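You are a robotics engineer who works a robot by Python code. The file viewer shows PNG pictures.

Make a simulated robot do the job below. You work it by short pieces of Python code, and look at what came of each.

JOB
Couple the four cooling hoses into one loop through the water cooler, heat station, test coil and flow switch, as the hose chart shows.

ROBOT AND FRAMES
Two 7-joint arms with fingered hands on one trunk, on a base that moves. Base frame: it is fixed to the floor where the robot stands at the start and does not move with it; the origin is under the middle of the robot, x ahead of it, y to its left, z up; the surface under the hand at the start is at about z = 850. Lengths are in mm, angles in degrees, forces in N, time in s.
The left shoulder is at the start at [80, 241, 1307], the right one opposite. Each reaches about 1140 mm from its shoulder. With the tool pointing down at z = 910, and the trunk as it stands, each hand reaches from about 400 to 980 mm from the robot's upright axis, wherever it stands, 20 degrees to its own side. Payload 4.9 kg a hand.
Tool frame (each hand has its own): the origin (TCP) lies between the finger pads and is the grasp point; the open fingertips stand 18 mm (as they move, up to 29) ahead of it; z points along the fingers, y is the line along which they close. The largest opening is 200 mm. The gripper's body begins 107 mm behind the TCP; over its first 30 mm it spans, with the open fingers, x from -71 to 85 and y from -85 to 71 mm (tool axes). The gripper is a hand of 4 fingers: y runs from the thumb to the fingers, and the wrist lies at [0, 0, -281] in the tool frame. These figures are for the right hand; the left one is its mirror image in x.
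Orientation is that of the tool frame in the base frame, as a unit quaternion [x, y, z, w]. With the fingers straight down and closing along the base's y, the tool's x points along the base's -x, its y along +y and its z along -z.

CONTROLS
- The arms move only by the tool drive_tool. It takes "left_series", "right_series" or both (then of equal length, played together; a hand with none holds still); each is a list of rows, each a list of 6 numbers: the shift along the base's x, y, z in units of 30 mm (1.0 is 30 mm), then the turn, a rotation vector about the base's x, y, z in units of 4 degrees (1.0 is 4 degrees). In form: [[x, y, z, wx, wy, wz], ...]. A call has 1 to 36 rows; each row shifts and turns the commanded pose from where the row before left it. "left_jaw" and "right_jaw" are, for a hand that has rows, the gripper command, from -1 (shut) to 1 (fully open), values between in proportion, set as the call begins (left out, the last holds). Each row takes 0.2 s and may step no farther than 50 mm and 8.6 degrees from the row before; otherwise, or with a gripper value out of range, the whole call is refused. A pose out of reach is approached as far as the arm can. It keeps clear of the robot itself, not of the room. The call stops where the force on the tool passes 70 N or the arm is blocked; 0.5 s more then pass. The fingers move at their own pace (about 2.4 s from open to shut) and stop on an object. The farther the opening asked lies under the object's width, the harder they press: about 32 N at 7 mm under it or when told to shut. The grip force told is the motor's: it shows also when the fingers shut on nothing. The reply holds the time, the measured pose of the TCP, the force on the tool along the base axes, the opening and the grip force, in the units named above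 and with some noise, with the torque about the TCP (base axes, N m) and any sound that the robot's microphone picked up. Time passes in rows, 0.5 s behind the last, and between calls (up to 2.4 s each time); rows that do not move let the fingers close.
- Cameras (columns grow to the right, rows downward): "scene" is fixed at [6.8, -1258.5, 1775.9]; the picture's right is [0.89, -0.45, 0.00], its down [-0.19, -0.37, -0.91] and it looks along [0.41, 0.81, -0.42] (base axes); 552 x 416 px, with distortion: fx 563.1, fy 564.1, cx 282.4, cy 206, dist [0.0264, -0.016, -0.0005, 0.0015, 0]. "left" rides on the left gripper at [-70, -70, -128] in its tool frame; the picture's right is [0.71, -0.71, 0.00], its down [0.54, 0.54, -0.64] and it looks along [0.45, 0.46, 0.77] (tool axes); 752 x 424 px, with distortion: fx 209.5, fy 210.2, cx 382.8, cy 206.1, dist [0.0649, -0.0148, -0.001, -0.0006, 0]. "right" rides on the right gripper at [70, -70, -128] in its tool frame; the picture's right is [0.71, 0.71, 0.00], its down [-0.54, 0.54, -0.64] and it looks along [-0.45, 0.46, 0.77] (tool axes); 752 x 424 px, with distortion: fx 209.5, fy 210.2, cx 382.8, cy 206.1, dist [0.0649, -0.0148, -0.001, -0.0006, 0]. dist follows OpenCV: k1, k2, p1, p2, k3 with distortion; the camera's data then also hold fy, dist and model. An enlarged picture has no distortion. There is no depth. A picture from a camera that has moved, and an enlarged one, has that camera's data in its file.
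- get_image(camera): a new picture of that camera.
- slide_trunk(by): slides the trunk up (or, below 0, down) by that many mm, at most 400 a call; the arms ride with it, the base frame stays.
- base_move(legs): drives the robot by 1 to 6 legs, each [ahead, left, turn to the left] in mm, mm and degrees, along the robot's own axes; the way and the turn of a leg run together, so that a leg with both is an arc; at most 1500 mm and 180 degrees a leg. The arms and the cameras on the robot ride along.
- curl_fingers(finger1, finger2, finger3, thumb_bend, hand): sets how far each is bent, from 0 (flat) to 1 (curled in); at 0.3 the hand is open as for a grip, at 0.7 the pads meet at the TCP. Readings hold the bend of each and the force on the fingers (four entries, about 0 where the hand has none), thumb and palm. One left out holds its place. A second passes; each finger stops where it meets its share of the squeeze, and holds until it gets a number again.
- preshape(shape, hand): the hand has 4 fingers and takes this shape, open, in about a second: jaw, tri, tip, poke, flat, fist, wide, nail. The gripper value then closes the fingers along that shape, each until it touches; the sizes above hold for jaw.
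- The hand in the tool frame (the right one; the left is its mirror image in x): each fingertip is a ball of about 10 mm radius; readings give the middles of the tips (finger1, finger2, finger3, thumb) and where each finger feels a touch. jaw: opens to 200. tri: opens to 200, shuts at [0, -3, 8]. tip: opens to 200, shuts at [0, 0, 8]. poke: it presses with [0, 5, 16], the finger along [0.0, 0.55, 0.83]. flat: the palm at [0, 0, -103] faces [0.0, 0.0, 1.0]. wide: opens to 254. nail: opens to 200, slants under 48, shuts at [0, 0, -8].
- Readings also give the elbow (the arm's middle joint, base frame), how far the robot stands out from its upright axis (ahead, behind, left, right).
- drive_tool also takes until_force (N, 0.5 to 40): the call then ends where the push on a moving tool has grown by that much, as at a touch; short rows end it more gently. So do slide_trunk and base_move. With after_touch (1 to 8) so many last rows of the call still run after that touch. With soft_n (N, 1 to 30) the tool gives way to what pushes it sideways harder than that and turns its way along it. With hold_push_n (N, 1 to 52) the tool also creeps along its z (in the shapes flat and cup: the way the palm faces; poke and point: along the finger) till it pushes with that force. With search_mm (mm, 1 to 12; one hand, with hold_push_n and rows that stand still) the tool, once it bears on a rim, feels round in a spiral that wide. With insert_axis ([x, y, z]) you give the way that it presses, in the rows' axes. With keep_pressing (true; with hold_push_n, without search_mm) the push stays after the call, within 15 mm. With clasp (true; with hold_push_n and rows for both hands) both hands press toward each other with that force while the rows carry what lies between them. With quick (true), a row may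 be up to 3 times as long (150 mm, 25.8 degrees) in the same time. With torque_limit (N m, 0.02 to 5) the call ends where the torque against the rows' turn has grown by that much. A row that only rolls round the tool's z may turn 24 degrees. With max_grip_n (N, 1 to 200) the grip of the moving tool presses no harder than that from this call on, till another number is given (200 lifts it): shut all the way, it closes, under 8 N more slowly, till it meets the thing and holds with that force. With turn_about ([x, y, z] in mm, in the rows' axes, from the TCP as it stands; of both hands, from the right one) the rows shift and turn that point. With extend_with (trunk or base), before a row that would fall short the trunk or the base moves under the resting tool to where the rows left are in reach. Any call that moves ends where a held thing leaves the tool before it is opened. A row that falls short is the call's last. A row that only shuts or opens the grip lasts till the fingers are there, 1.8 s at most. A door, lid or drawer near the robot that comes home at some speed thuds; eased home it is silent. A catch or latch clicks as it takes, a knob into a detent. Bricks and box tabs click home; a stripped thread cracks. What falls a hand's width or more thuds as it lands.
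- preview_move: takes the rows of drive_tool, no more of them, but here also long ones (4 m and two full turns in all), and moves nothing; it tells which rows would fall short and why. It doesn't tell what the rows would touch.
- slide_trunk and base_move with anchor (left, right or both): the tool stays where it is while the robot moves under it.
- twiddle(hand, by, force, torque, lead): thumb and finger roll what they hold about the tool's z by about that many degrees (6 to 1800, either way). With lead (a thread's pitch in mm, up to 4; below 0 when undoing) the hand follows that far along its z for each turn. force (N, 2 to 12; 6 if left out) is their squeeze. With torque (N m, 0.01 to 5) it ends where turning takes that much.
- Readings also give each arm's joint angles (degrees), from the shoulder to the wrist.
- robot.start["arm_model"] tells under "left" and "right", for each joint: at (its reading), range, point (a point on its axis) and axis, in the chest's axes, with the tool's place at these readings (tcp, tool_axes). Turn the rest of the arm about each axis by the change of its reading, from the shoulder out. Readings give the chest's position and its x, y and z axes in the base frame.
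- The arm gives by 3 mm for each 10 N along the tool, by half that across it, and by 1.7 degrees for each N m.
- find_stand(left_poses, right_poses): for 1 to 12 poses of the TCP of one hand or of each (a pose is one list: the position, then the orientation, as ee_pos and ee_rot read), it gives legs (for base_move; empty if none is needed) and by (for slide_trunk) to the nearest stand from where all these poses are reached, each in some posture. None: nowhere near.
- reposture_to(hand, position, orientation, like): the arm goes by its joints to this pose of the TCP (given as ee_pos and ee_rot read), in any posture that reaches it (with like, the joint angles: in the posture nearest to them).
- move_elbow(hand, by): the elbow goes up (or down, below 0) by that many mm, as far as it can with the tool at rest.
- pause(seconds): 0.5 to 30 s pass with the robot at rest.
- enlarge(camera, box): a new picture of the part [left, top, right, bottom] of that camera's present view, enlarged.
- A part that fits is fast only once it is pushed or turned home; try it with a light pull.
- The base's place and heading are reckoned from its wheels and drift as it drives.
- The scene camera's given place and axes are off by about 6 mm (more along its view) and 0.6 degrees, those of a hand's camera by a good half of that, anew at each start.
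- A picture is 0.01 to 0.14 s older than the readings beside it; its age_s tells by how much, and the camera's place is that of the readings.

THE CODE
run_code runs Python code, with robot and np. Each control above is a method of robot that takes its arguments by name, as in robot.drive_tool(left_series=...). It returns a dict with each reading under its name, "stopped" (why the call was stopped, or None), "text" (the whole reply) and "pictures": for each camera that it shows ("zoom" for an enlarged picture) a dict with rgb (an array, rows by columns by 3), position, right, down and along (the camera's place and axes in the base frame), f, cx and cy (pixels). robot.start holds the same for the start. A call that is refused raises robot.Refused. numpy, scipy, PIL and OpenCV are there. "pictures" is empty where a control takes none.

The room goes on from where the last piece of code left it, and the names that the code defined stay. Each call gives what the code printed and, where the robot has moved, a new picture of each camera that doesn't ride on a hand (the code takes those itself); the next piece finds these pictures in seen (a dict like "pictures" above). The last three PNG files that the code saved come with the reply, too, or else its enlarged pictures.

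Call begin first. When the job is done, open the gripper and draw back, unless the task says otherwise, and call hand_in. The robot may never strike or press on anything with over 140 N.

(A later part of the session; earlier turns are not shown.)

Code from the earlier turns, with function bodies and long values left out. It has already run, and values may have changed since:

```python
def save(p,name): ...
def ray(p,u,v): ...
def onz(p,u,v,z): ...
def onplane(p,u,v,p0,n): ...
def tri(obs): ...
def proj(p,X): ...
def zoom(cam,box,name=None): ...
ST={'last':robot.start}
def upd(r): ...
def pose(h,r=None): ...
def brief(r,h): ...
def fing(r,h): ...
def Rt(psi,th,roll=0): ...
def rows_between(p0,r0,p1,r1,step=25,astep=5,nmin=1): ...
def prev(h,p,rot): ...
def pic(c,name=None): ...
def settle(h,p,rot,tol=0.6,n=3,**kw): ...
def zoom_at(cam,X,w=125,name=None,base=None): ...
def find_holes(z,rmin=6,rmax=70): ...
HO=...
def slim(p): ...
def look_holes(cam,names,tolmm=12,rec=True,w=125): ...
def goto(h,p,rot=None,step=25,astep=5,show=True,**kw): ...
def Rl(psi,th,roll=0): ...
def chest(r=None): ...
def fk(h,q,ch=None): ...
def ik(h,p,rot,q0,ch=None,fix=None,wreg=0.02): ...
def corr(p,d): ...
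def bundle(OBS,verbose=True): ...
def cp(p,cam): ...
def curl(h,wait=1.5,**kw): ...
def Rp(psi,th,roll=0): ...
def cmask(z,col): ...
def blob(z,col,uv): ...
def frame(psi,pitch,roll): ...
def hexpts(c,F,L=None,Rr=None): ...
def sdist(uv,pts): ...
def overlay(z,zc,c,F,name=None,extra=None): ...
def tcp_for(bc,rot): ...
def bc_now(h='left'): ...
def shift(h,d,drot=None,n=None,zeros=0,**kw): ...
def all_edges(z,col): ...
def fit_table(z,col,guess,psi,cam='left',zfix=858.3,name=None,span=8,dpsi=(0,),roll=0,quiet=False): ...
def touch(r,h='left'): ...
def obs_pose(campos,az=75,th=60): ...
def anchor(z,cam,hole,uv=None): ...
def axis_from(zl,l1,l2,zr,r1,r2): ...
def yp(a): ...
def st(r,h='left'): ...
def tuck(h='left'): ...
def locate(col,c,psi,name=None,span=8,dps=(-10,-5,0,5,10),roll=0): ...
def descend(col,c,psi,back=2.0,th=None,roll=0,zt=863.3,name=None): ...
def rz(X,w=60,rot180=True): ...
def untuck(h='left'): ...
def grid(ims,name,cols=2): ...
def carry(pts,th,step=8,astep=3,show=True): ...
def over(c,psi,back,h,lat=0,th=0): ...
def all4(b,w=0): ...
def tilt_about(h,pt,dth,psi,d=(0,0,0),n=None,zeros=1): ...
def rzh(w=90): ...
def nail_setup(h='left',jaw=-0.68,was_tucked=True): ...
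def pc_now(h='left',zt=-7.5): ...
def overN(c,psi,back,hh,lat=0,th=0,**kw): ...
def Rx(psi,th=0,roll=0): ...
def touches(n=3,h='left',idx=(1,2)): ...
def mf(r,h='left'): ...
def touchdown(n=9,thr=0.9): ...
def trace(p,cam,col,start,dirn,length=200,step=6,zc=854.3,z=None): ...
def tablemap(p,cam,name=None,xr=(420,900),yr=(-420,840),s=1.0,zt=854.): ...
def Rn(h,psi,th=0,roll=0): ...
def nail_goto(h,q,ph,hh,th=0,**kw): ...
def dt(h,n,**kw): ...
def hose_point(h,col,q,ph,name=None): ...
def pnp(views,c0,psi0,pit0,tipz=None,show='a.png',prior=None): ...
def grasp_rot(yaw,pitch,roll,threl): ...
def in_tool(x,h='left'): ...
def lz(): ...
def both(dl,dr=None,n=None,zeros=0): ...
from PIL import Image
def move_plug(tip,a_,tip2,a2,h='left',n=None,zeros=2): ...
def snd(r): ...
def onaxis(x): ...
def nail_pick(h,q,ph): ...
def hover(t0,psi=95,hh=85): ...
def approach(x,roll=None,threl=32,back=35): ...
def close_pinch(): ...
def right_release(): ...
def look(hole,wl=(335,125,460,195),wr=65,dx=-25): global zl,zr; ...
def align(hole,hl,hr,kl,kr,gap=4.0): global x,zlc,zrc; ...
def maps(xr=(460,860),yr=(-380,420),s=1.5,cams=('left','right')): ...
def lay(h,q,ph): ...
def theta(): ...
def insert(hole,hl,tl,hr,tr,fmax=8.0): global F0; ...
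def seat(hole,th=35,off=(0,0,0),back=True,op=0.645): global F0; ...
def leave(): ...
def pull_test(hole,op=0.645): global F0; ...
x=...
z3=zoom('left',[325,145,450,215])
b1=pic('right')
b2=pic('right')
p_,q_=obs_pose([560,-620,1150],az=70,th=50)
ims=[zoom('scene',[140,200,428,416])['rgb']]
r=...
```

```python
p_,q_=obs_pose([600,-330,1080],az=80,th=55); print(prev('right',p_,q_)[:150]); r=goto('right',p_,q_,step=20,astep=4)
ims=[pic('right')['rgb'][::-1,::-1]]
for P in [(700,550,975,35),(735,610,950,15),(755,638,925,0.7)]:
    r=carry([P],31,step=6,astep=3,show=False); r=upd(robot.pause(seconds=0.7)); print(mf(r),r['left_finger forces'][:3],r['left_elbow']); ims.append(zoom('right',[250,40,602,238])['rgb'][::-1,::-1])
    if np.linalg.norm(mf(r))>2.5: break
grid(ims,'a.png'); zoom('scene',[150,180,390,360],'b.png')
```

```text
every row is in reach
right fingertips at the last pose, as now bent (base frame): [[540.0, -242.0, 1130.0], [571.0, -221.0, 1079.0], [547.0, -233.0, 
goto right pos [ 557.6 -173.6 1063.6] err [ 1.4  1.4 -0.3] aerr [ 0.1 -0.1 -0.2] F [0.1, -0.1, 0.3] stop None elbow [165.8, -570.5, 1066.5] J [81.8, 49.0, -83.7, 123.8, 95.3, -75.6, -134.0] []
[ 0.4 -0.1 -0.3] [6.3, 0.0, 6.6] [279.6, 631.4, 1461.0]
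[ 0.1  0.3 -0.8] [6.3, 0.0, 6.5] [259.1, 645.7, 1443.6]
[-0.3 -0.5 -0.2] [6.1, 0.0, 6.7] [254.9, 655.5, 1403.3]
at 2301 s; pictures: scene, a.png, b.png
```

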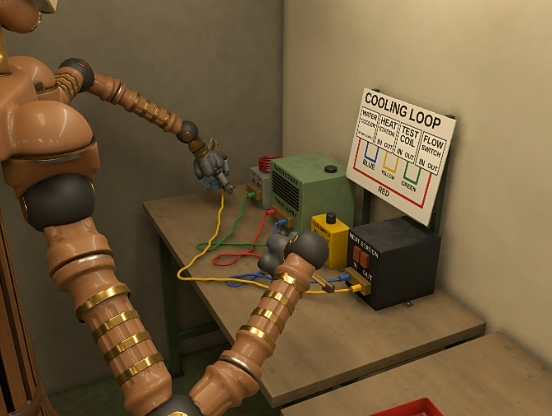

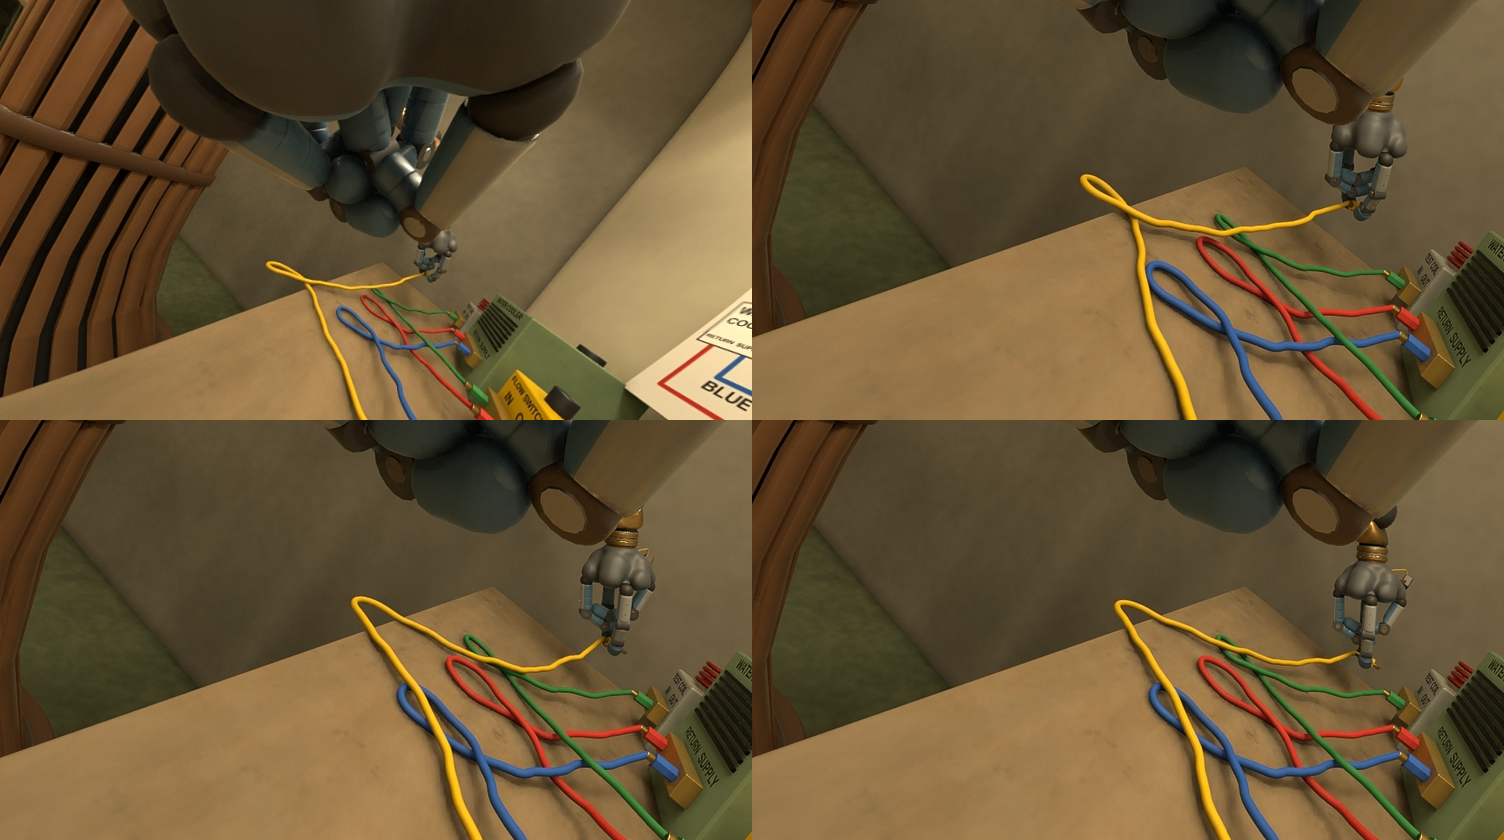

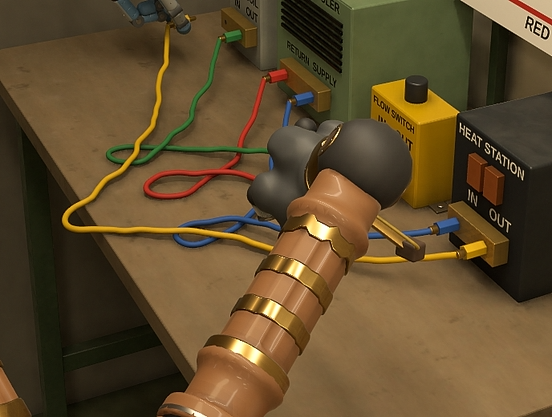

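```python
r=goto('right',[660,100,1050],Rt(76,58),step=20,show=False)
p_,q_=obs_pose([752,270,1028]); print(prev('right',p_,q_)[:150]); r=goto('right',p_,q_,step=20,astep=4)
r=carry([(793,638,909,0.7)],31,step=8,astep=3); r=upd(robot.pause(seconds=0.6)); print(mf(r),r['left_elbow'])
look('tIN')
```

```text
every row is in reach
right fingertips at the last pose, as now bent (base frame): [[699.0, 358.0, 1084.0], [733.0, 381.0, 1034.0], [708.0, 370.0, 103
goto right pos [ 720.5  433.3 1022.8] err [-1.6  4.3 -1.8] aerr [-0.2  0.2 -0.1] F [0.5, -0.9, 0.9] stop None elbow [462.6, -173.0, 1133.9] J [-4.4, 58.0, -68.1, 72.2, 62.8, -38.6, -101.8] []
t 2310.7 bend [0.66, 0.87, 0.67, 1.0] ff [6.4, 0.0, 6.5, 0.0, 0.0] tips [[-15.7, 1.5, 11.3], [0.8, -8.0, -31.2], [14.9, -0.9, 9.9], [0.1, 34.5, -56.0]] ['left_touch: [[-9.5, -0.2, 11.4], -, [7.9, 0.4, 10.6], -]'] F [-0.3, 0.5, 0.0] 
[ 0.  -0.2 -0.5] [282.5, 643.3, 1372.1]
[793.6 637.7 908. ] pred hole L [526.3  92.5] R [255.5 533.1]
at 2311 s; pictures: scene, a.png
```

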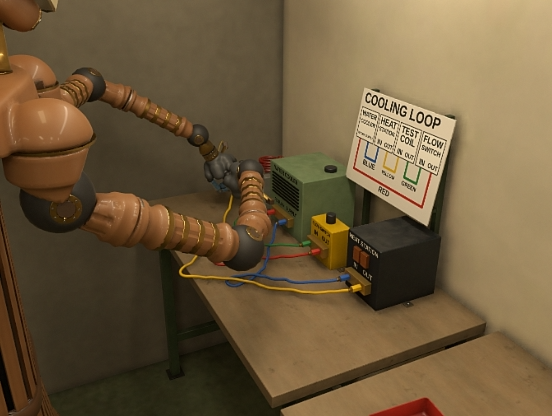

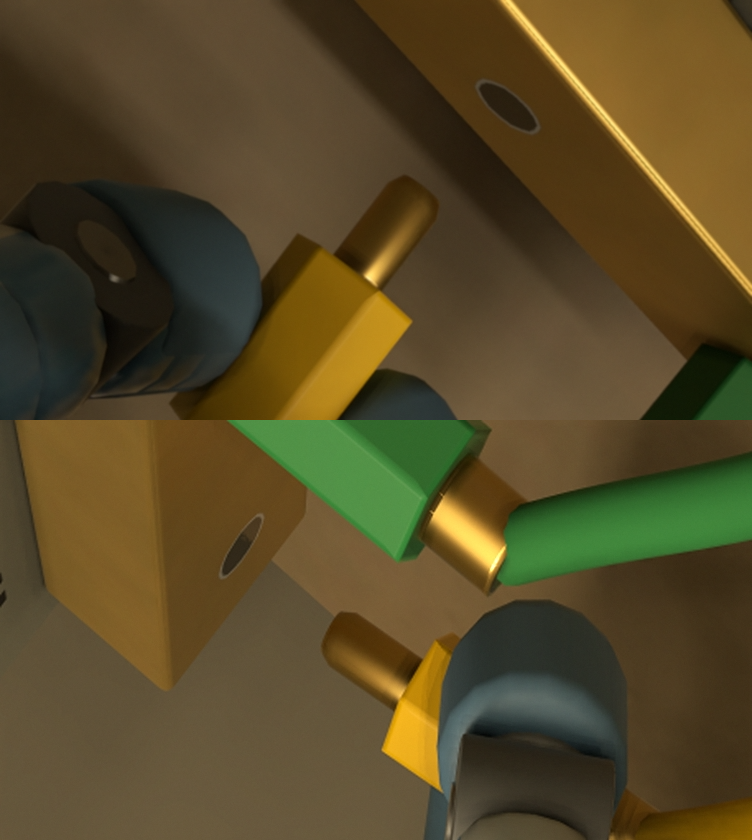

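```python
align('tIN',(507,106),(241,546),dict(front=[(298,234),(321,247),(379,290),(411,320)],tip=(417,192)),dict(tip=(337,631),c1=[(452,633),(436,638),(399,702),(382,750)]))
```

```text
left anchor uv [507 106] off [ 2.6 -0.4  1.2]
right anchor uv [241 126] off [-0.6 -0.6 -2.5]
pose c [798.7 638.4 905.1] yaw 3.4 pitch 5.3 roll 27.2 rms 1.6 tip [826.5 640.1 907.7]
pinch along -4.8  lateral(tool x) 0.4  above axis 3.4  threl 25.8 yawrel 2.7
tip-hole [-15.9   2.4  -0.5]
t 2312.2 bend [0.66, 0.87, 0.67, 1.0] ff [6.2, 0.0, 6.5, 0.0, 0.1] tips [[-15.7, 1.5, 11.3], [0.8, -8.0, -31.2], [14.9, -0.9, 9.9], [0.1, 34.5, -56.0]] ['left_touch: [[-8.5, -0.1, 10.9], -, [6.9, 0.3, 9.3], -]'] F [0.0, -0.9, -1.2] 
[798.9 638.3 908.9] pred hole L [511.4 123.9] R [329.5 600. ]
at 2312 s; pictures: scene, b.png, a.png
```

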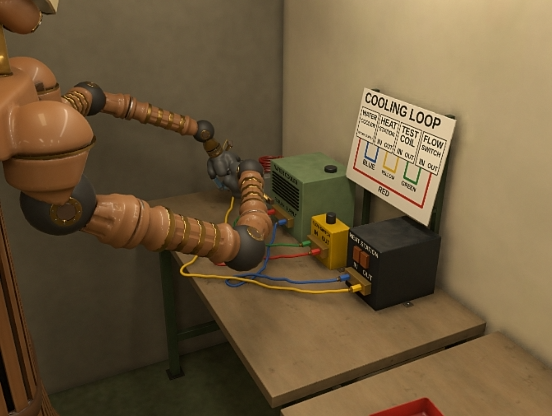

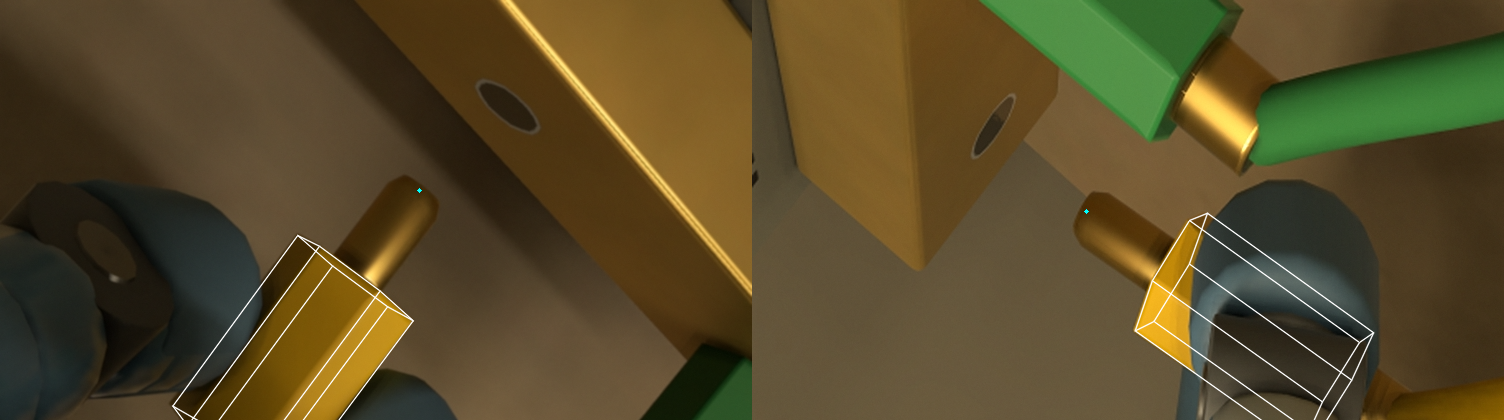

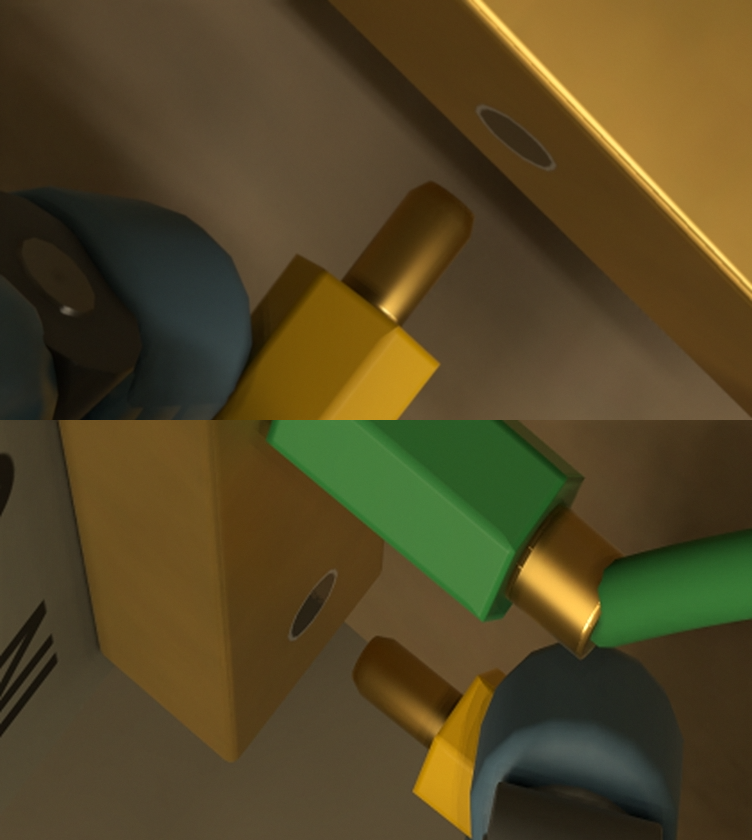

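```python
print([l for l in ST['last']['text'].split('\n') if 'reach' in l or 'short' in l]); r=upd(robot.pause(seconds=1)); print(r['left_joint angles'],r['left_elbow'],mf(r),theta())
look('tIN',(345,130,445,186),60,-12)
```

```text
['left hand out of reach, approached as far as the arm can: row 2 (row 2: joint 7 at its end (1 is at the shoulder); short by 4.0 mm and 2.0 degrees)']
[68.7, 88.6, -112.8, 76.4, 89.5, -40.2, -171.1] [277.1, 643.2, 1329.5] [-0.2 -0.2 -0.1] 27.244340443160247
[800.2 637.2 909. ] pred hole L [512.5 123.3] R [325.4 597.3]
at 2313 s; pictures: scene, a.png
```

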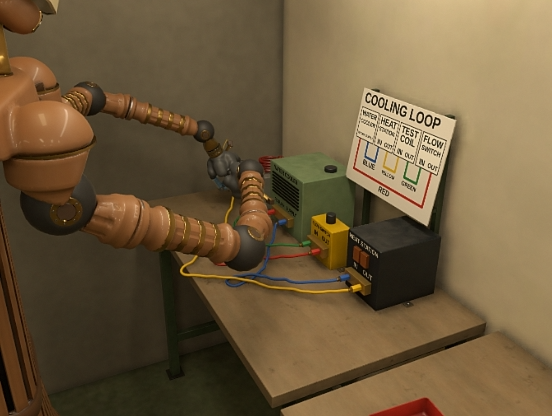

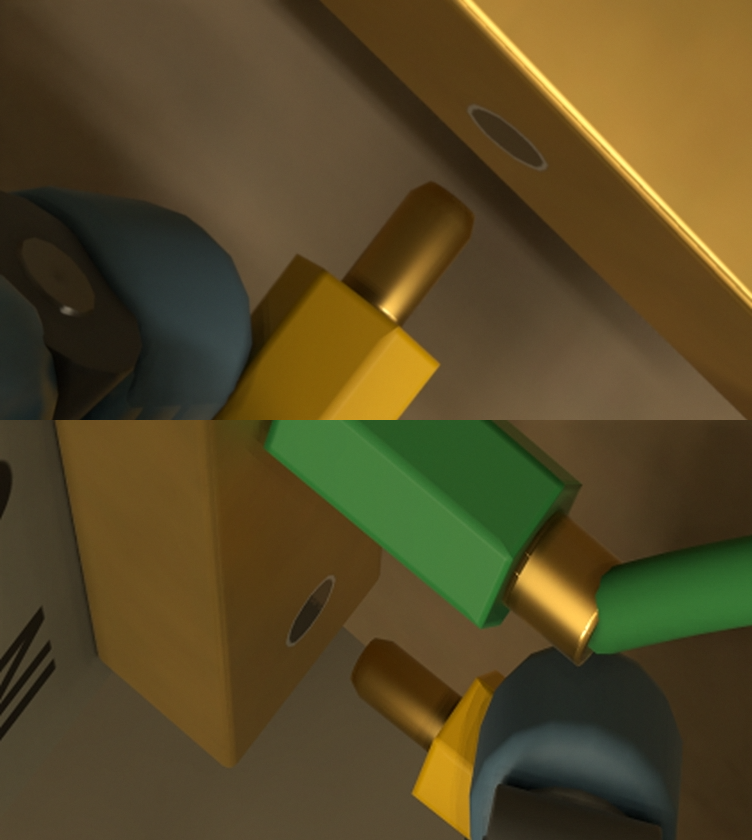

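```python
r=shift('left',[-20,0,0],n=4,zeros=2); print(r['left_joint angles'],r['left_elbow'],r['chest position'],r['trunk travel left (down, up)'])
print([ (j['range']) for j in robot.start['arm_model']['left']['joints']] if 'joints' in robot.start['arm_model']['left'] else robot.start['arm_model']['left'])
```

```text
[71.3, 89.1, -113.2, 80.1, 87.7, -39.8, -169.3] [261.7, 651.2, 1333.6] [6.3, 5.0, 1354.4] [-372.0, 468.0]
{'at': [7.65, 112.97, 73.5, 109.62, -117.1, -96.72, -32.22], 'range': [[-107.0, 107.0], [-66.0, 124.0], [-147.0, 147.0], [2.0, 147.0], [-164.0, 164.0], [-115.0, 115.0], [-172.0, 172.0]], 'point': [[73.4, 239.0, 111.1], [73.9, 239.2, 0.8], [196.1, 255.5, 53.8], [471.3, 332.4, 188.2], [433.4, 461.1, 222.2], [284.5, 696.9, 254.2], [285.0, 697.0, 184.2]], 'axis': [[-0.0047, -0.0014, 1.0], [0.1331, -0.9911, -0.0007], [-0.9107, -0.122, -0.3947], [-0.3372, -0.3325, 0.8808], [0.5306, -0.8399, -0.114], [0.8459, 0.5333, 0.0079], [-0.0083, -0.0017, 1.0]], 'slides': [False, False, False, False, False, False, False], 'tcp': [286.8, 697.4, -26.5], 'tool_axes': [[-1.0, -0.0001, -0.0083], [-0.0001, 1.0, 0.0017], [0.0083, 0.0017, -1.0]]}
at 2315 s; pictures: scene
```

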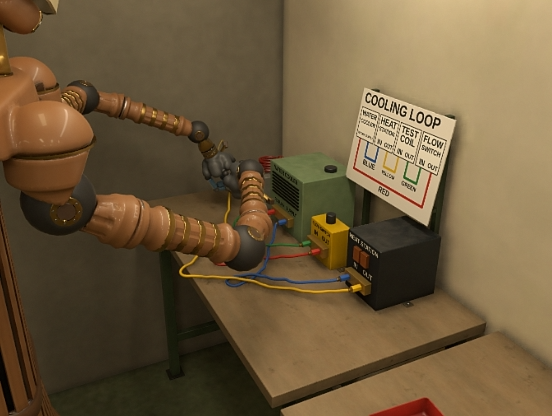

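```python
q0=np.array(ST['last']['left_joint angles']); c0,A0=chest()
for th_ in (26,34):
  rot=Rp(-2,th_); tp=tcp_for([826,638,910],rot)
  for dz,dy in ((0,0),(-100,0),(-200,0),(80,0),(0,60)):
    out=[]
    for j3 in (-130,-113,-95,-80,-60):
        ch=(c0+np.array([0,dy,dz]),A0); q,e=ik('left',tp,rot,q0,ch=ch,fix={2:j3}); el=fk('left',q,ch)[2][3]
        out.append('J3 %d: J7 %.0f J6 %.0f J5 %.0f e%.0f el %s'%(q[2],q[6],q[5],q[4],e,el.round()))
    print(th_,dz,dy); print('   '+'\n   '.join(out))
```

```text
26 0 0
   J3 -128: J7 -170 J6 -30 J5 103 e17 el [ 336.  612. 1381.]
   J3 -113: J7 -170 J6 -41 J5 89 e14 el [ 308.  630. 1322.]
   J3 -97: J7 -170 J6 -53 J5 74 e19 el [ 287.  630. 1254.]
   J3 -87: J7 -170 J6 -61 J5 64 e27 el [ 279.  619. 1206.]
   J3 -76: J7 -170 J6 -69 J5 53 e42 el [ 279.  596. 1157.]
26 -100 0
   J3 -126: J7 -170 J6 -33 J5 109 e21 el [ 322.  609. 1355.]
   J3 -112: J7 -170 J6 -44 J5 97 e14 el [ 299.  634. 1295.]
   J3 -96: J7 -170 J6 -57 J5 82 e14 el [ 282.  644. 1219.]
   J3 -84: J7 -170 J6 -66 J5 71 e21 el [ 278.  636. 1161.]
   J3 -72: J7 -170 J6 -76 J5 59 e35 el [ 283.  615. 1103.]
26 -200 0
   J3 -123: J7 -170 J6 -38 J5 114 e29 el [ 305.  597. 1318.]
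   J3 -110: J7 -170 J6 -48 J5 104 e19 el [ 289.  627. 1264.]
   J3 -94: J7 -170 J6 -60 J5 90 e15 el [ 279.  645. 1190.]
   J3 -82: J7 -170 J6 -70 J5 78 e18 el [ 280.  645. 1125.]
   J3 -68: J7 -170 J6 -81 J5 65 e30 el [ 291.  629. 1057.]
26 80 0
   J3 -128: J7 -170 J6 -28 J5 98 e19 el [ 346.  605. 1399.]
   J3 -113: J7 -170 J6 -38 J5 84 e18 el [ 316.  616. 1346.]
   J3 -99: J7 -170 J6 -48 J5 69 e25 el [ 293.  612. 1288.]
   J3 -89: J7 -170 J6 -55 J5 59 e34 el [ 283.  599. 1248.]
   J3 -78: J7 -170 J6 -62 J5 49 e49 el [ 281.  575. 1206.]
26 0 60
   J3 -129: J7 -168 J6 -29 J5 105 e0 el [ 352.  659. 1396.]
   J3 -112: J7 -165 J6 -42 J5 87 e0 el [ 317.  684. 1326.]
   J3 -95: J7 -169 J6 -56 J5 72 e0 el [ 292.  683. 1238.]
   J3 -83: J7 -170 J6 -65 J5 60 e9 el [ 284.  664. 1179.]
   J3 -71: J7 -170 J6 -74 J5 50 e27 el [ 286.  635. 1130.]
34 0 0
   J3 -129: J7 -170 J6 -20 J5 101 e7 el [ 316.  626. 1378.]
   J3 -113: J7 -170 J6 -33 J5 86 e5 el [ 281.  644. 1310.]
   J3 -97: J7 -170 J6 -46 J5 70 e12 el [ 255.  640. 1234.]
   J3 -87: J7 -170 J6 -54 J5 60 e23 el [ 248.  624. 1183.]
   J3 -76: J7 -170 J6 -62 J5 50 e39 el [ 250.  598. 1136.]
34 -100 0
   J3 -128: J7 -170 J6 -23 J5 108 e11 el [ 303.  621. 1357.]
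   J3 -112: J7 -170 J6 -35 J5 95 e4 el [ 273.  648. 1290.]
   J3 -95: J7 -170 J6 -49 J5 79 e7 el [ 252.  656. 1201.]
   J3 -84: J7 -170 J6 -60 J5 67 e16 el [ 247.  644. 1137.]
   J3 -72: J7 -170 J6 -69 J5 56 e31 el [ 254.  619. 1079.]
34 -200 0
   J3 -125: J7 -170 J6 -26 J5 114 e20 el [ 285.  606. 1325.]
   J3 -111: J7 -170 J6 -37 J5 103 e10 el [ 263.  639. 1265.]
   J3 -95: J7 -170 J6 -52 J5 88 e6 el [ 249.  660. 1178.]
   J3 -81: J7 -170 J6 -63 J5 76 e11 el [ 250.  657. 1103.]
   J3 -68: J7 -170 J6 -75 J5 63 e25 el [ 263.  636. 1032.]
34 80 0
   J3 -129: J7 -170 J6 -18 J5 96 e8 el [ 325.  618. 1391.]
   J3 -113: J7 -170 J6 -30 J5 80 e9 el [ 289.  629. 1332.]
   J3 -99: J7 -170 J6 -41 J5 65 e19 el [ 263.  620. 1269.]
   J3 -90: J7 -170 J6 -48 J5 56 e29 el [ 253.  604. 1228.]
   J3 -79: J7 -170 J6 -55 J5 46 e46 el [ 253.  577. 1187.]
34 0 60
   J3 -129: J7 -155 J6 -20 J5 90 e0 el [ 329.  677. 1391.]
   J3 -112: J7 -159 J6 -34 J5 77 e0 el [ 287.  701. 1312.]
   J3 -95: J7 -166 J6 -49 J5 65 e0 el [ 258.  692. 1214.]
   J3 -82: J7 -170 J6 -59 J5 56 e7 el [ 250.  667. 1151.]
   J3 -72: J7 -170 J6 -67 J5 46 e26 el [ 255.  635. 1106.]
at 2315 s; pictures: none, as the robot has not moved
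```

```python
r=shift('left',[-20,0,5],n=4,zeros=1)
r=upd(robot.base_move(legs=[[0,75,0]],anchor='both')); print(r['stopped'],r['robot x, y, heading'],r['left_joint angles'],r['left_elbow'],r['stands out']); st(r)
r=carry([(793,638,909,-1.5)],28,step=6,astep=2); r=upd(robot.pause(seconds=0.8)); print(mf(r),r['left_elbow'],r['left_joint angles'])
look('tIN')
```

```text
None [0.3, 73.6, 0.3] [71.2, 91.8, -115.8, 92.1, 76.8, -38.8, -151.7] [257.2, 724.0, 1357.8] [776.0, 300.0, 734.0, 323.0]
t 2319.5 bend [0.66, 0.87, 0.67, 1.0] ff [6.3, 0.1, 6.2, 0.0, 0.0] tips [[-15.7, 1.5, 11.3], [1.1, -8.5, -32.4], [14.9, -0.9, 9.9], [0.1, 34.5, -56.0]] ['left_touch: [[-9.1, -0.4, 11.2], -, [8.0, -0.6, 9.9], -]'] F [-0.1, 0.4, -0.4] 
t 2321.3 bend [0.66, 0.87, 0.67, 1.0] ff [6.2, 0.0, 6.6, 0.0, 0.0] tips [[-15.7, 1.5, 11.3], [1.1, -8.5, -32.4], [14.9, -0.9, 9.9], [0.1, 34.5, -56.0]] ['left_touch: [[-8.5, 0.2, 11.2], -, [7.1, 0.1, 9.4], -]'] F [-1.3, -0.5, 0.0] 
[-0.3 -0.3 -0.4] [282.4, 719.1, 1340.4] [68.2, 89.7, -114.8, 86.5, 78.7, -38.4, -155.5]
[792.3 636.6 907.7] pred hole L [507.6  79.6] R [259.2 530.9]
at 2322 s; pictures: scene, a.png
```

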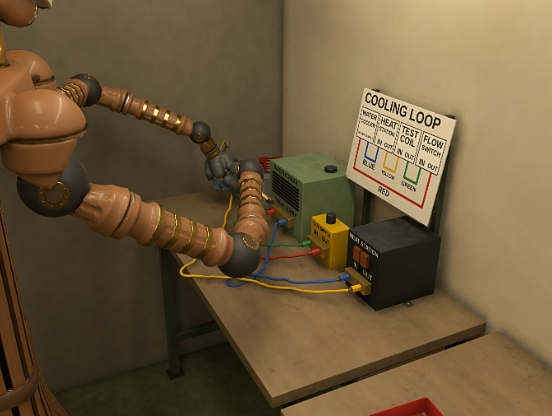

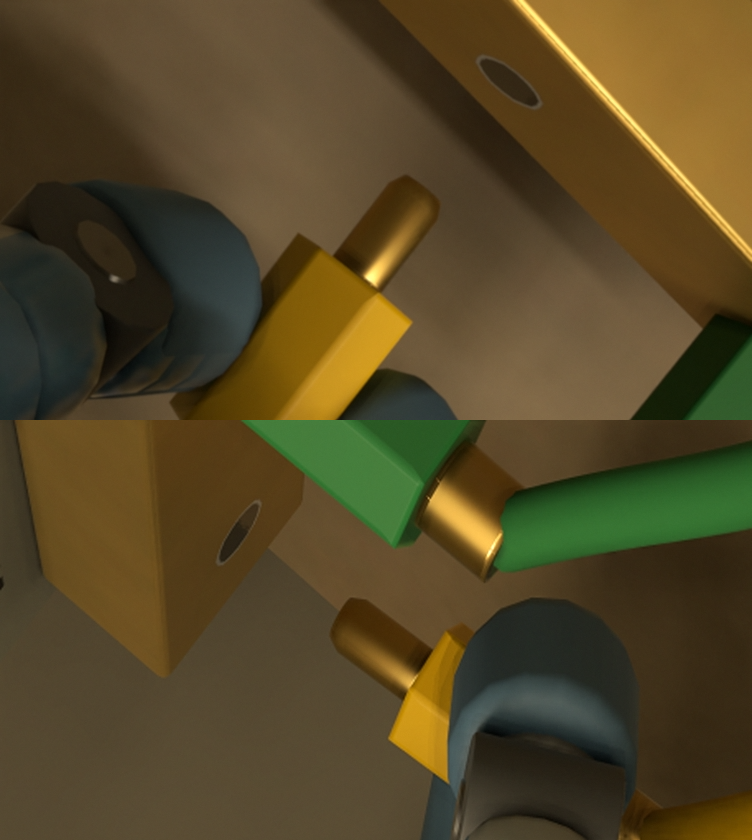

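```python
align('tIN',(509,81),(239,533),dict(front=[(298,234),(321,247),(379,290),(412,321)],tip=(418,192)),dict(tip=(346,617),c1=[(463,624),(448,629),(407,697),(388,738)]))
print(ST['last']['left_joint angles'],[l for l in ST['last']['text'].split('\n') if 'reach' in l])
```

```text
left anchor uv [509  81] off [ 0.   0.2 -0.1]
right anchor uv [239 113] off [-1.9 -0.2 -2. ]
pose c [797.  637.4 905.5] yaw 1.2 pitch 3.2 roll 26.2 rms 2.0 tip [824.9 638.  907.1]
pinch along -4.6  lateral(tool x) 0.7  above axis 2.4  threl 25.0 yawrel 2.7
tip-hole [-17.4   0.3  -1.1]
t 2323.6 bend [0.66, 0.86, 0.67, 1.0] ff [6.2, 0.0, 6.5, 0.0, 0.0] tips [[-15.7, 1.5, 11.3], [1.4, -8.2, -30.6], [14.9, -0.9, 9.9], [0.1, 34.5, -56.0]] ['left_touch: [[-9.2, 0.0, 11.6], -, [8.3, 0.3, 9.6], -]'] F [-0.28, -0.1, -0.57] 
[807.  639.1 911. ] pred hole L [477.9 172.1] R [330.6 601.4]
[64.9, 89.2, -113.9, 81.2, 84.3, -42.1, -161.0] []
at 2324 s; pictures: scene, b.png, a.png
```

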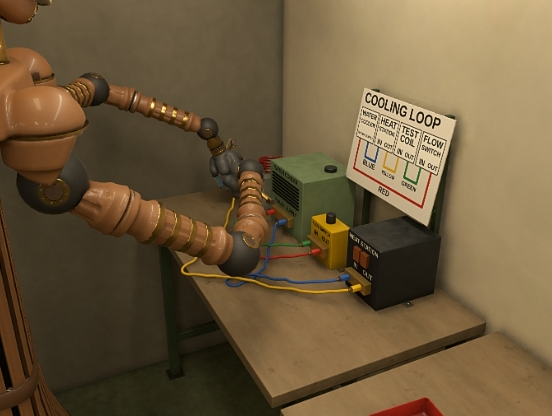

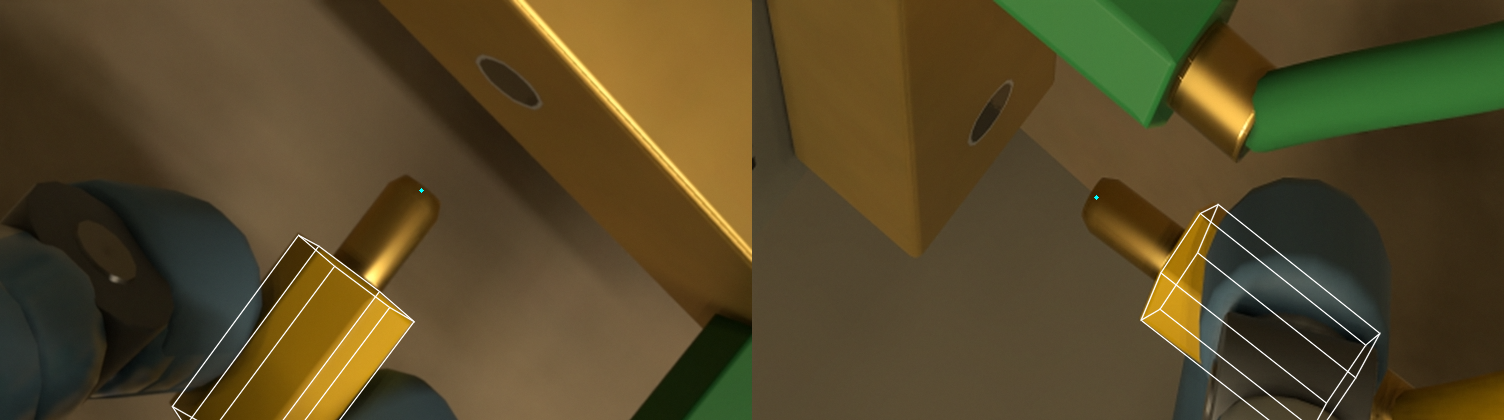

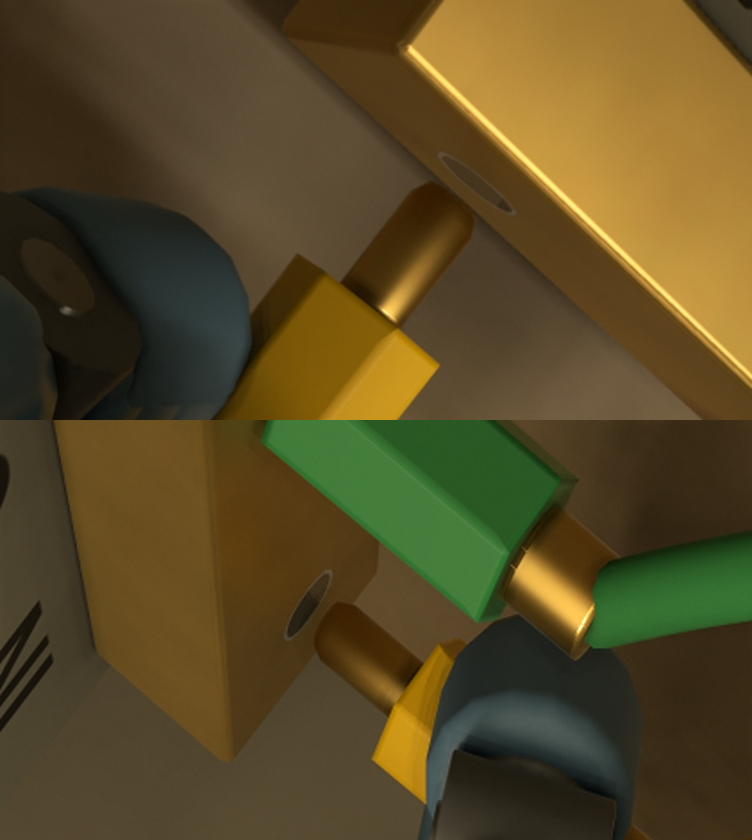

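```python
ok=insert('tIN',(477,183),(449,200),(308,605),(331,621),fmax=7.5); print(ST['last']['left_joint angles'])
if ok:
    Image.open('a.png').save('b.png'); print(seat('tIN',th=35,off=(0,0.5,1.5),op=0.645))
```

```text
left anchor uv [477 183] off [ 0.9  0.6 -0.1]
right anchor uv [308 185] off [-1.9 -0.2 -2.2]
tip-hole [-3.1  1.  -0.7] [0. 0.] theta 24.892173865380688
s-g -0.1 [ 3.8 -0.5 -0.9] [-0.1  0.3 -0.4] [6.1, 0.1, 6.5] []
s-g 2.9 [ 7.   0.2 -0.3] [-0.7  0.3 -0. ] [6.0, 0.0, 6.1] []
s-g 5.9 [ 9.6  0.5 -0.2] [-3.3  0.2 -0.2] [6.2, 0.0, 6.4] []
s-g 8.9 [11.1  1.1  0.4] [-5.   0.1  0.2] [6.5, 0.0, 6.4] []
leaned [-3.8  0.  -0.8]
s-g 11.9 [15.1  0.2 -0.1] [-4.4  0.  -0.9] [6.5, 0.0, 6.6] []
s-g 14.9 [15.2  0.1 -0.8] [-7.4 -0.4  0.9] [6.8, 0.1, 7.1] []
s-g 17.9 [18.   0.5 -1.1] [-9.8 -1.1  1.6] [7.2, 0.0, 8.0] []
[824.2 637.2 911.1] pred hole L [356.1 211.6] R [279.7 550.2]
[65.4, 87.5, -113.2, 81.2, 79.3, -37.9, -158.4]
eased [-1.3 -0.5 -1. ]
err [ 0.6 -1.2 -1.2] [0.1, 0.1, 0.0, 0.0, 0.1, 0.0]
t 2346.1 bend [0.69, 0.86, 0.7, 1.0] ff [5.2, 0.1, 3.6, 0.0, 0.1] tips [[-12.8, -0.5, 7.4], [1.1, -7.6, -31.2], [11.7, -0.6, 7.2], [0.1, 34.5, -56.0]] ['left_touch: [[-6.2, 1.6, 10.4], -, [5.1, 0.5, 9.4], -]'] F [-0.7, -0.21, -0.08] 
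[801.  636.9 910.4] [-5.7  0.3  1.3] [6.4, 0.0, 4.4, 0.0, 0.1, 0.0] []
[804.7 639.1 910. ] [-11.2   0.    2.5] [7.6, 0.0, 5.8, 0.0, 0.0, 0.1] []
[808.3 636.7 911.5] [-16.1   0.5   2. ] [8.4, 0.0, 7.8, 0.0, 0.0, 0.0] []
[809.3 637.2 912.2] [-22.2  -2.    3.2] [8.3, 0.0, 11.7, 0.1, 0.1, 0.1] []
[814.8 637.9 913. ] [-27.2  -1.7   2.2] [9.1, 0.0, 14.0, 0.0, 0.1, 0.0] []
[817.5 638.  914.2] [-33.1  -2.8   4.3] [12.3, 0.0, 17.0, 0.1, 0.0, 0.0] []
[823.9 638.2 916.4] [-30.9  -0.4   5.7] [17.1, 0.0, 17.5, 0.0, 0.0, 0.0] ['heard: snap']
eased / light pull [3.  1.2 0.9]
True
at 2360 s; pictures: scene, b.png, a.png
```

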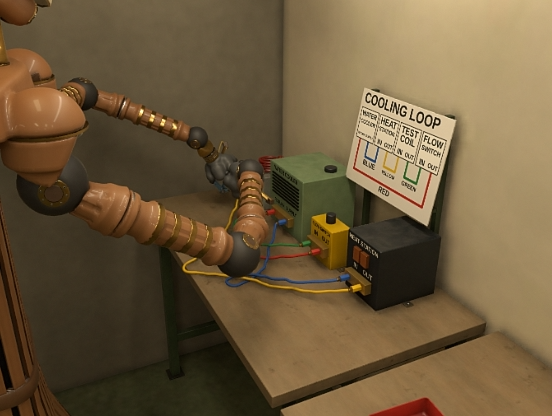

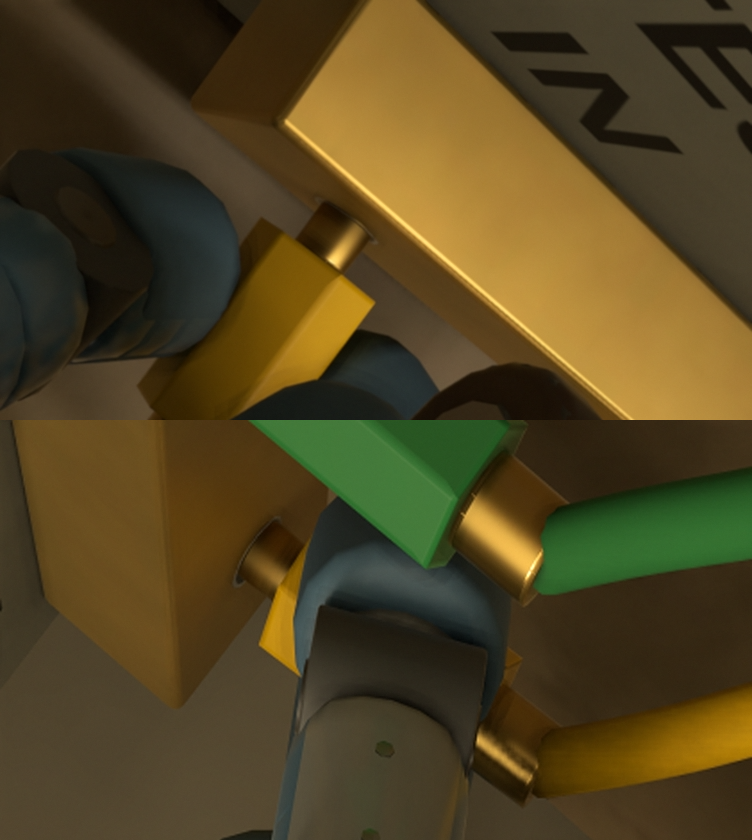

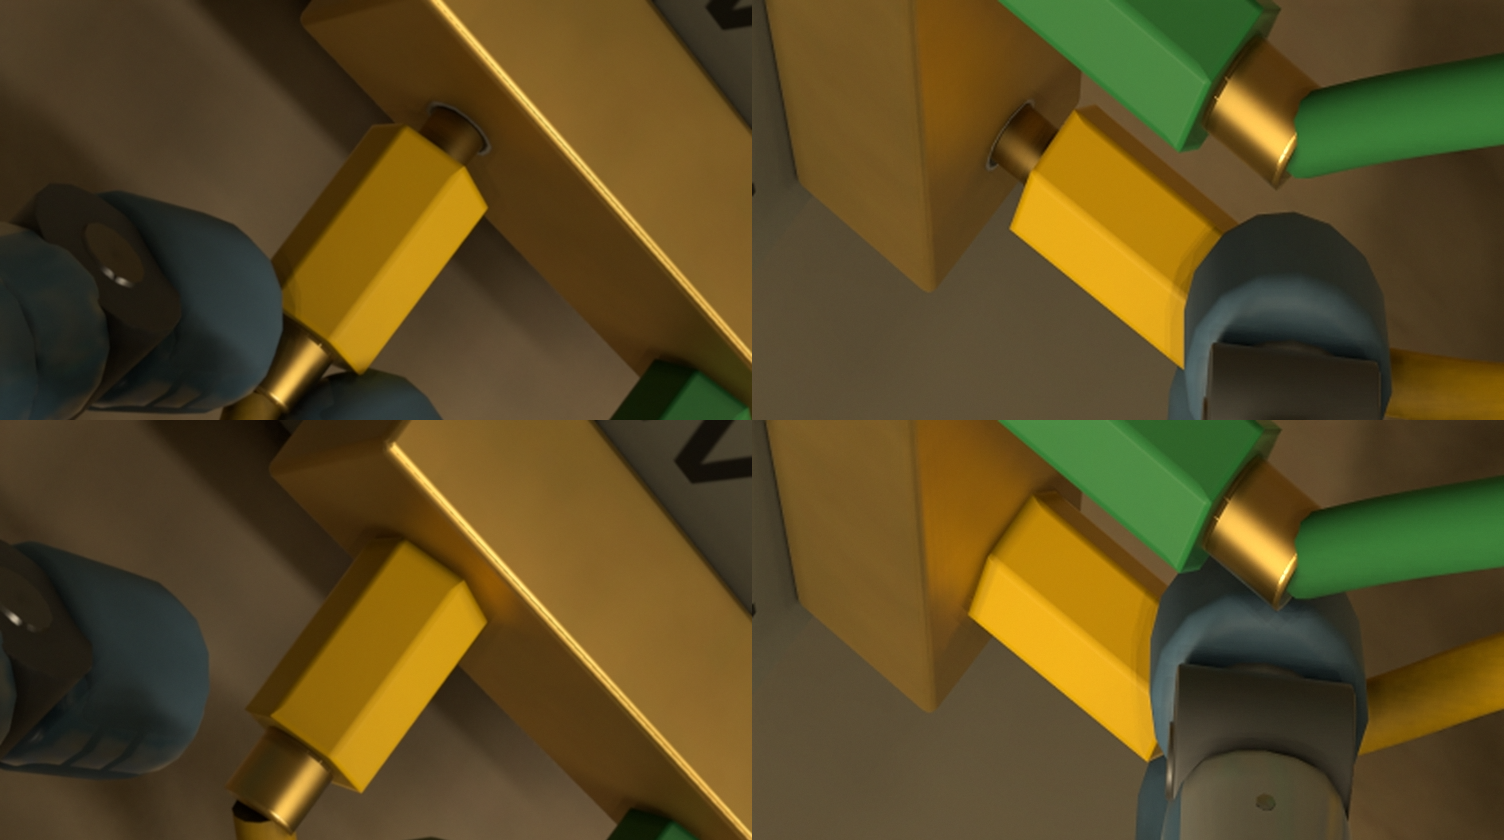

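```python
r=shift('left',[-15,0,45],n=5,zeros=0); r=curl('left',0,finger1=0.62,finger3=0.62); r=shift('left',[-45,-20,70],n=5,zeros=1); print(r['left_elbow'])
r=goto('right',[660,100,1080],Rt(76,50),step=20,show=False)
r=goto('right',[620,-250,1100],Rt(70,30),step=20,show=False)
r=upd(robot.base_move(legs=[[0,-75,0]])); print(r['stopped'],r['robot x, y, heading'])
ims=[]
for hs in (('tIN','tOUT'),('cRET','cSUP'),('fIN','fOUT'),('hIN','hOUT')):
    m=(HO[hs[0]]+HO[hs[1]])/2
    if hs[0]=='hIN': r=goto('right',[520,-520,1130],Rt(60,20),step=20,show=False)
    r=goto('left',[740,m[1]-10,1000],Rp(10,35),step=20,astep=4,show=False); r=upd(robot.pause(seconds=0.5))
    ims.append(zoom_at('left',m+[0,0,20],w=260)['rgb'])
grid(ims,'a.png'); zoom('scene',[335,80,465,235],'b.png')
```

```text
[206.2, 745.8, 1404.2]
None [-1.4, -5.6, -0.0]
at 2391 s; pictures: scene, a.png, b.png
```

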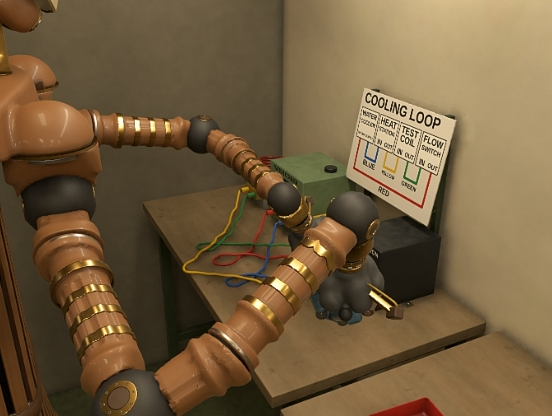

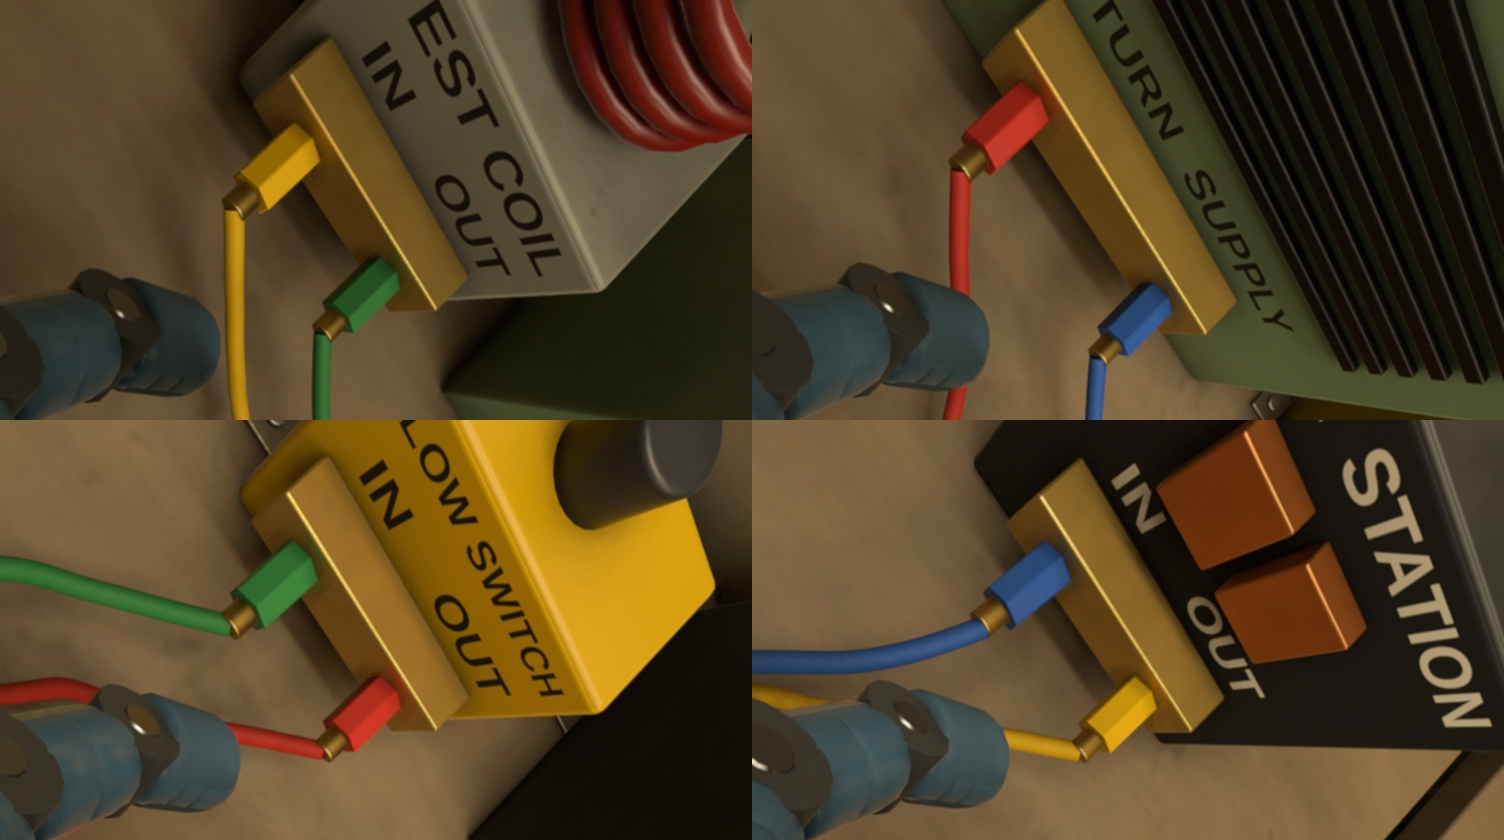

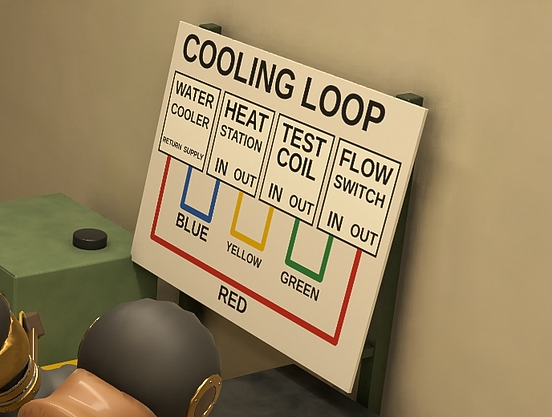

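```python
r=goto('left',[660,0,1100],Rp(30,20),step=20,show=False)
r=goto('left',[540,330,1180],Rp(80,0),step=20,show=True)
untuck('left'); r=upd(robot.preshape(shape='jaw',hand='left')); r=dt('left',3,jaw=1)
r=goto('right',[480,-560,1180],Rt(50,10),step=20,show=True)
r=upd(robot.preshape(shape='jaw',hand='right')); r=dt('right',3,jaw=1,max_grip_n=200)
r=upd(robot.pause(seconds=5)); print(snd(r),r['left_gripper_width'],r['right_gripper_width'],mf(r),mf(r,'right'),[l for l in r['text'].split('\n') if 'stops' in l])
a=pic('left','a.png'); zoom('scene',[150,160,400,348],'b.png'); 
s0=robot.start['pictures']['scene']['rgb']; Image.fromarray(np.hstack([np.asarray(s0),np.asarray(pic('scene')['rgb'])]).astype(np.uint8)).save('c.png')
```

```text
goto left pos [ 538.7  327.6 1178.6] err [-1.3 -2.4 -1.4] aerr [-0.1 -0.3 -0.3] F [-0.1, 0.0, 0.0] stop None elbow [269.3, 643.5, 1397.8] J [70.1, 93.8, -77.7, 124.6, 99.9, -97.5, -44.8] []
goto right pos [ 479.5 -558.9 1176.7] err [-0.5  1.1 -3.3] aerr [ 0.1 -0.1  0.1] F [-0.2, 0.4, -0.3] stop None elbow [68.5, -691.8, 1308.0] J [96.7, 81.6, -71.0, 118.0, 96.3, -101.6, -118.7] []
[] 199.8 199.1 [-0.1  0.  -0.1] [-0.   0.1  0. ] ['stops so far: 1, the hardest at 85 N']
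at 2416 s; pictures: scene, a.png, b.png, c.png
```

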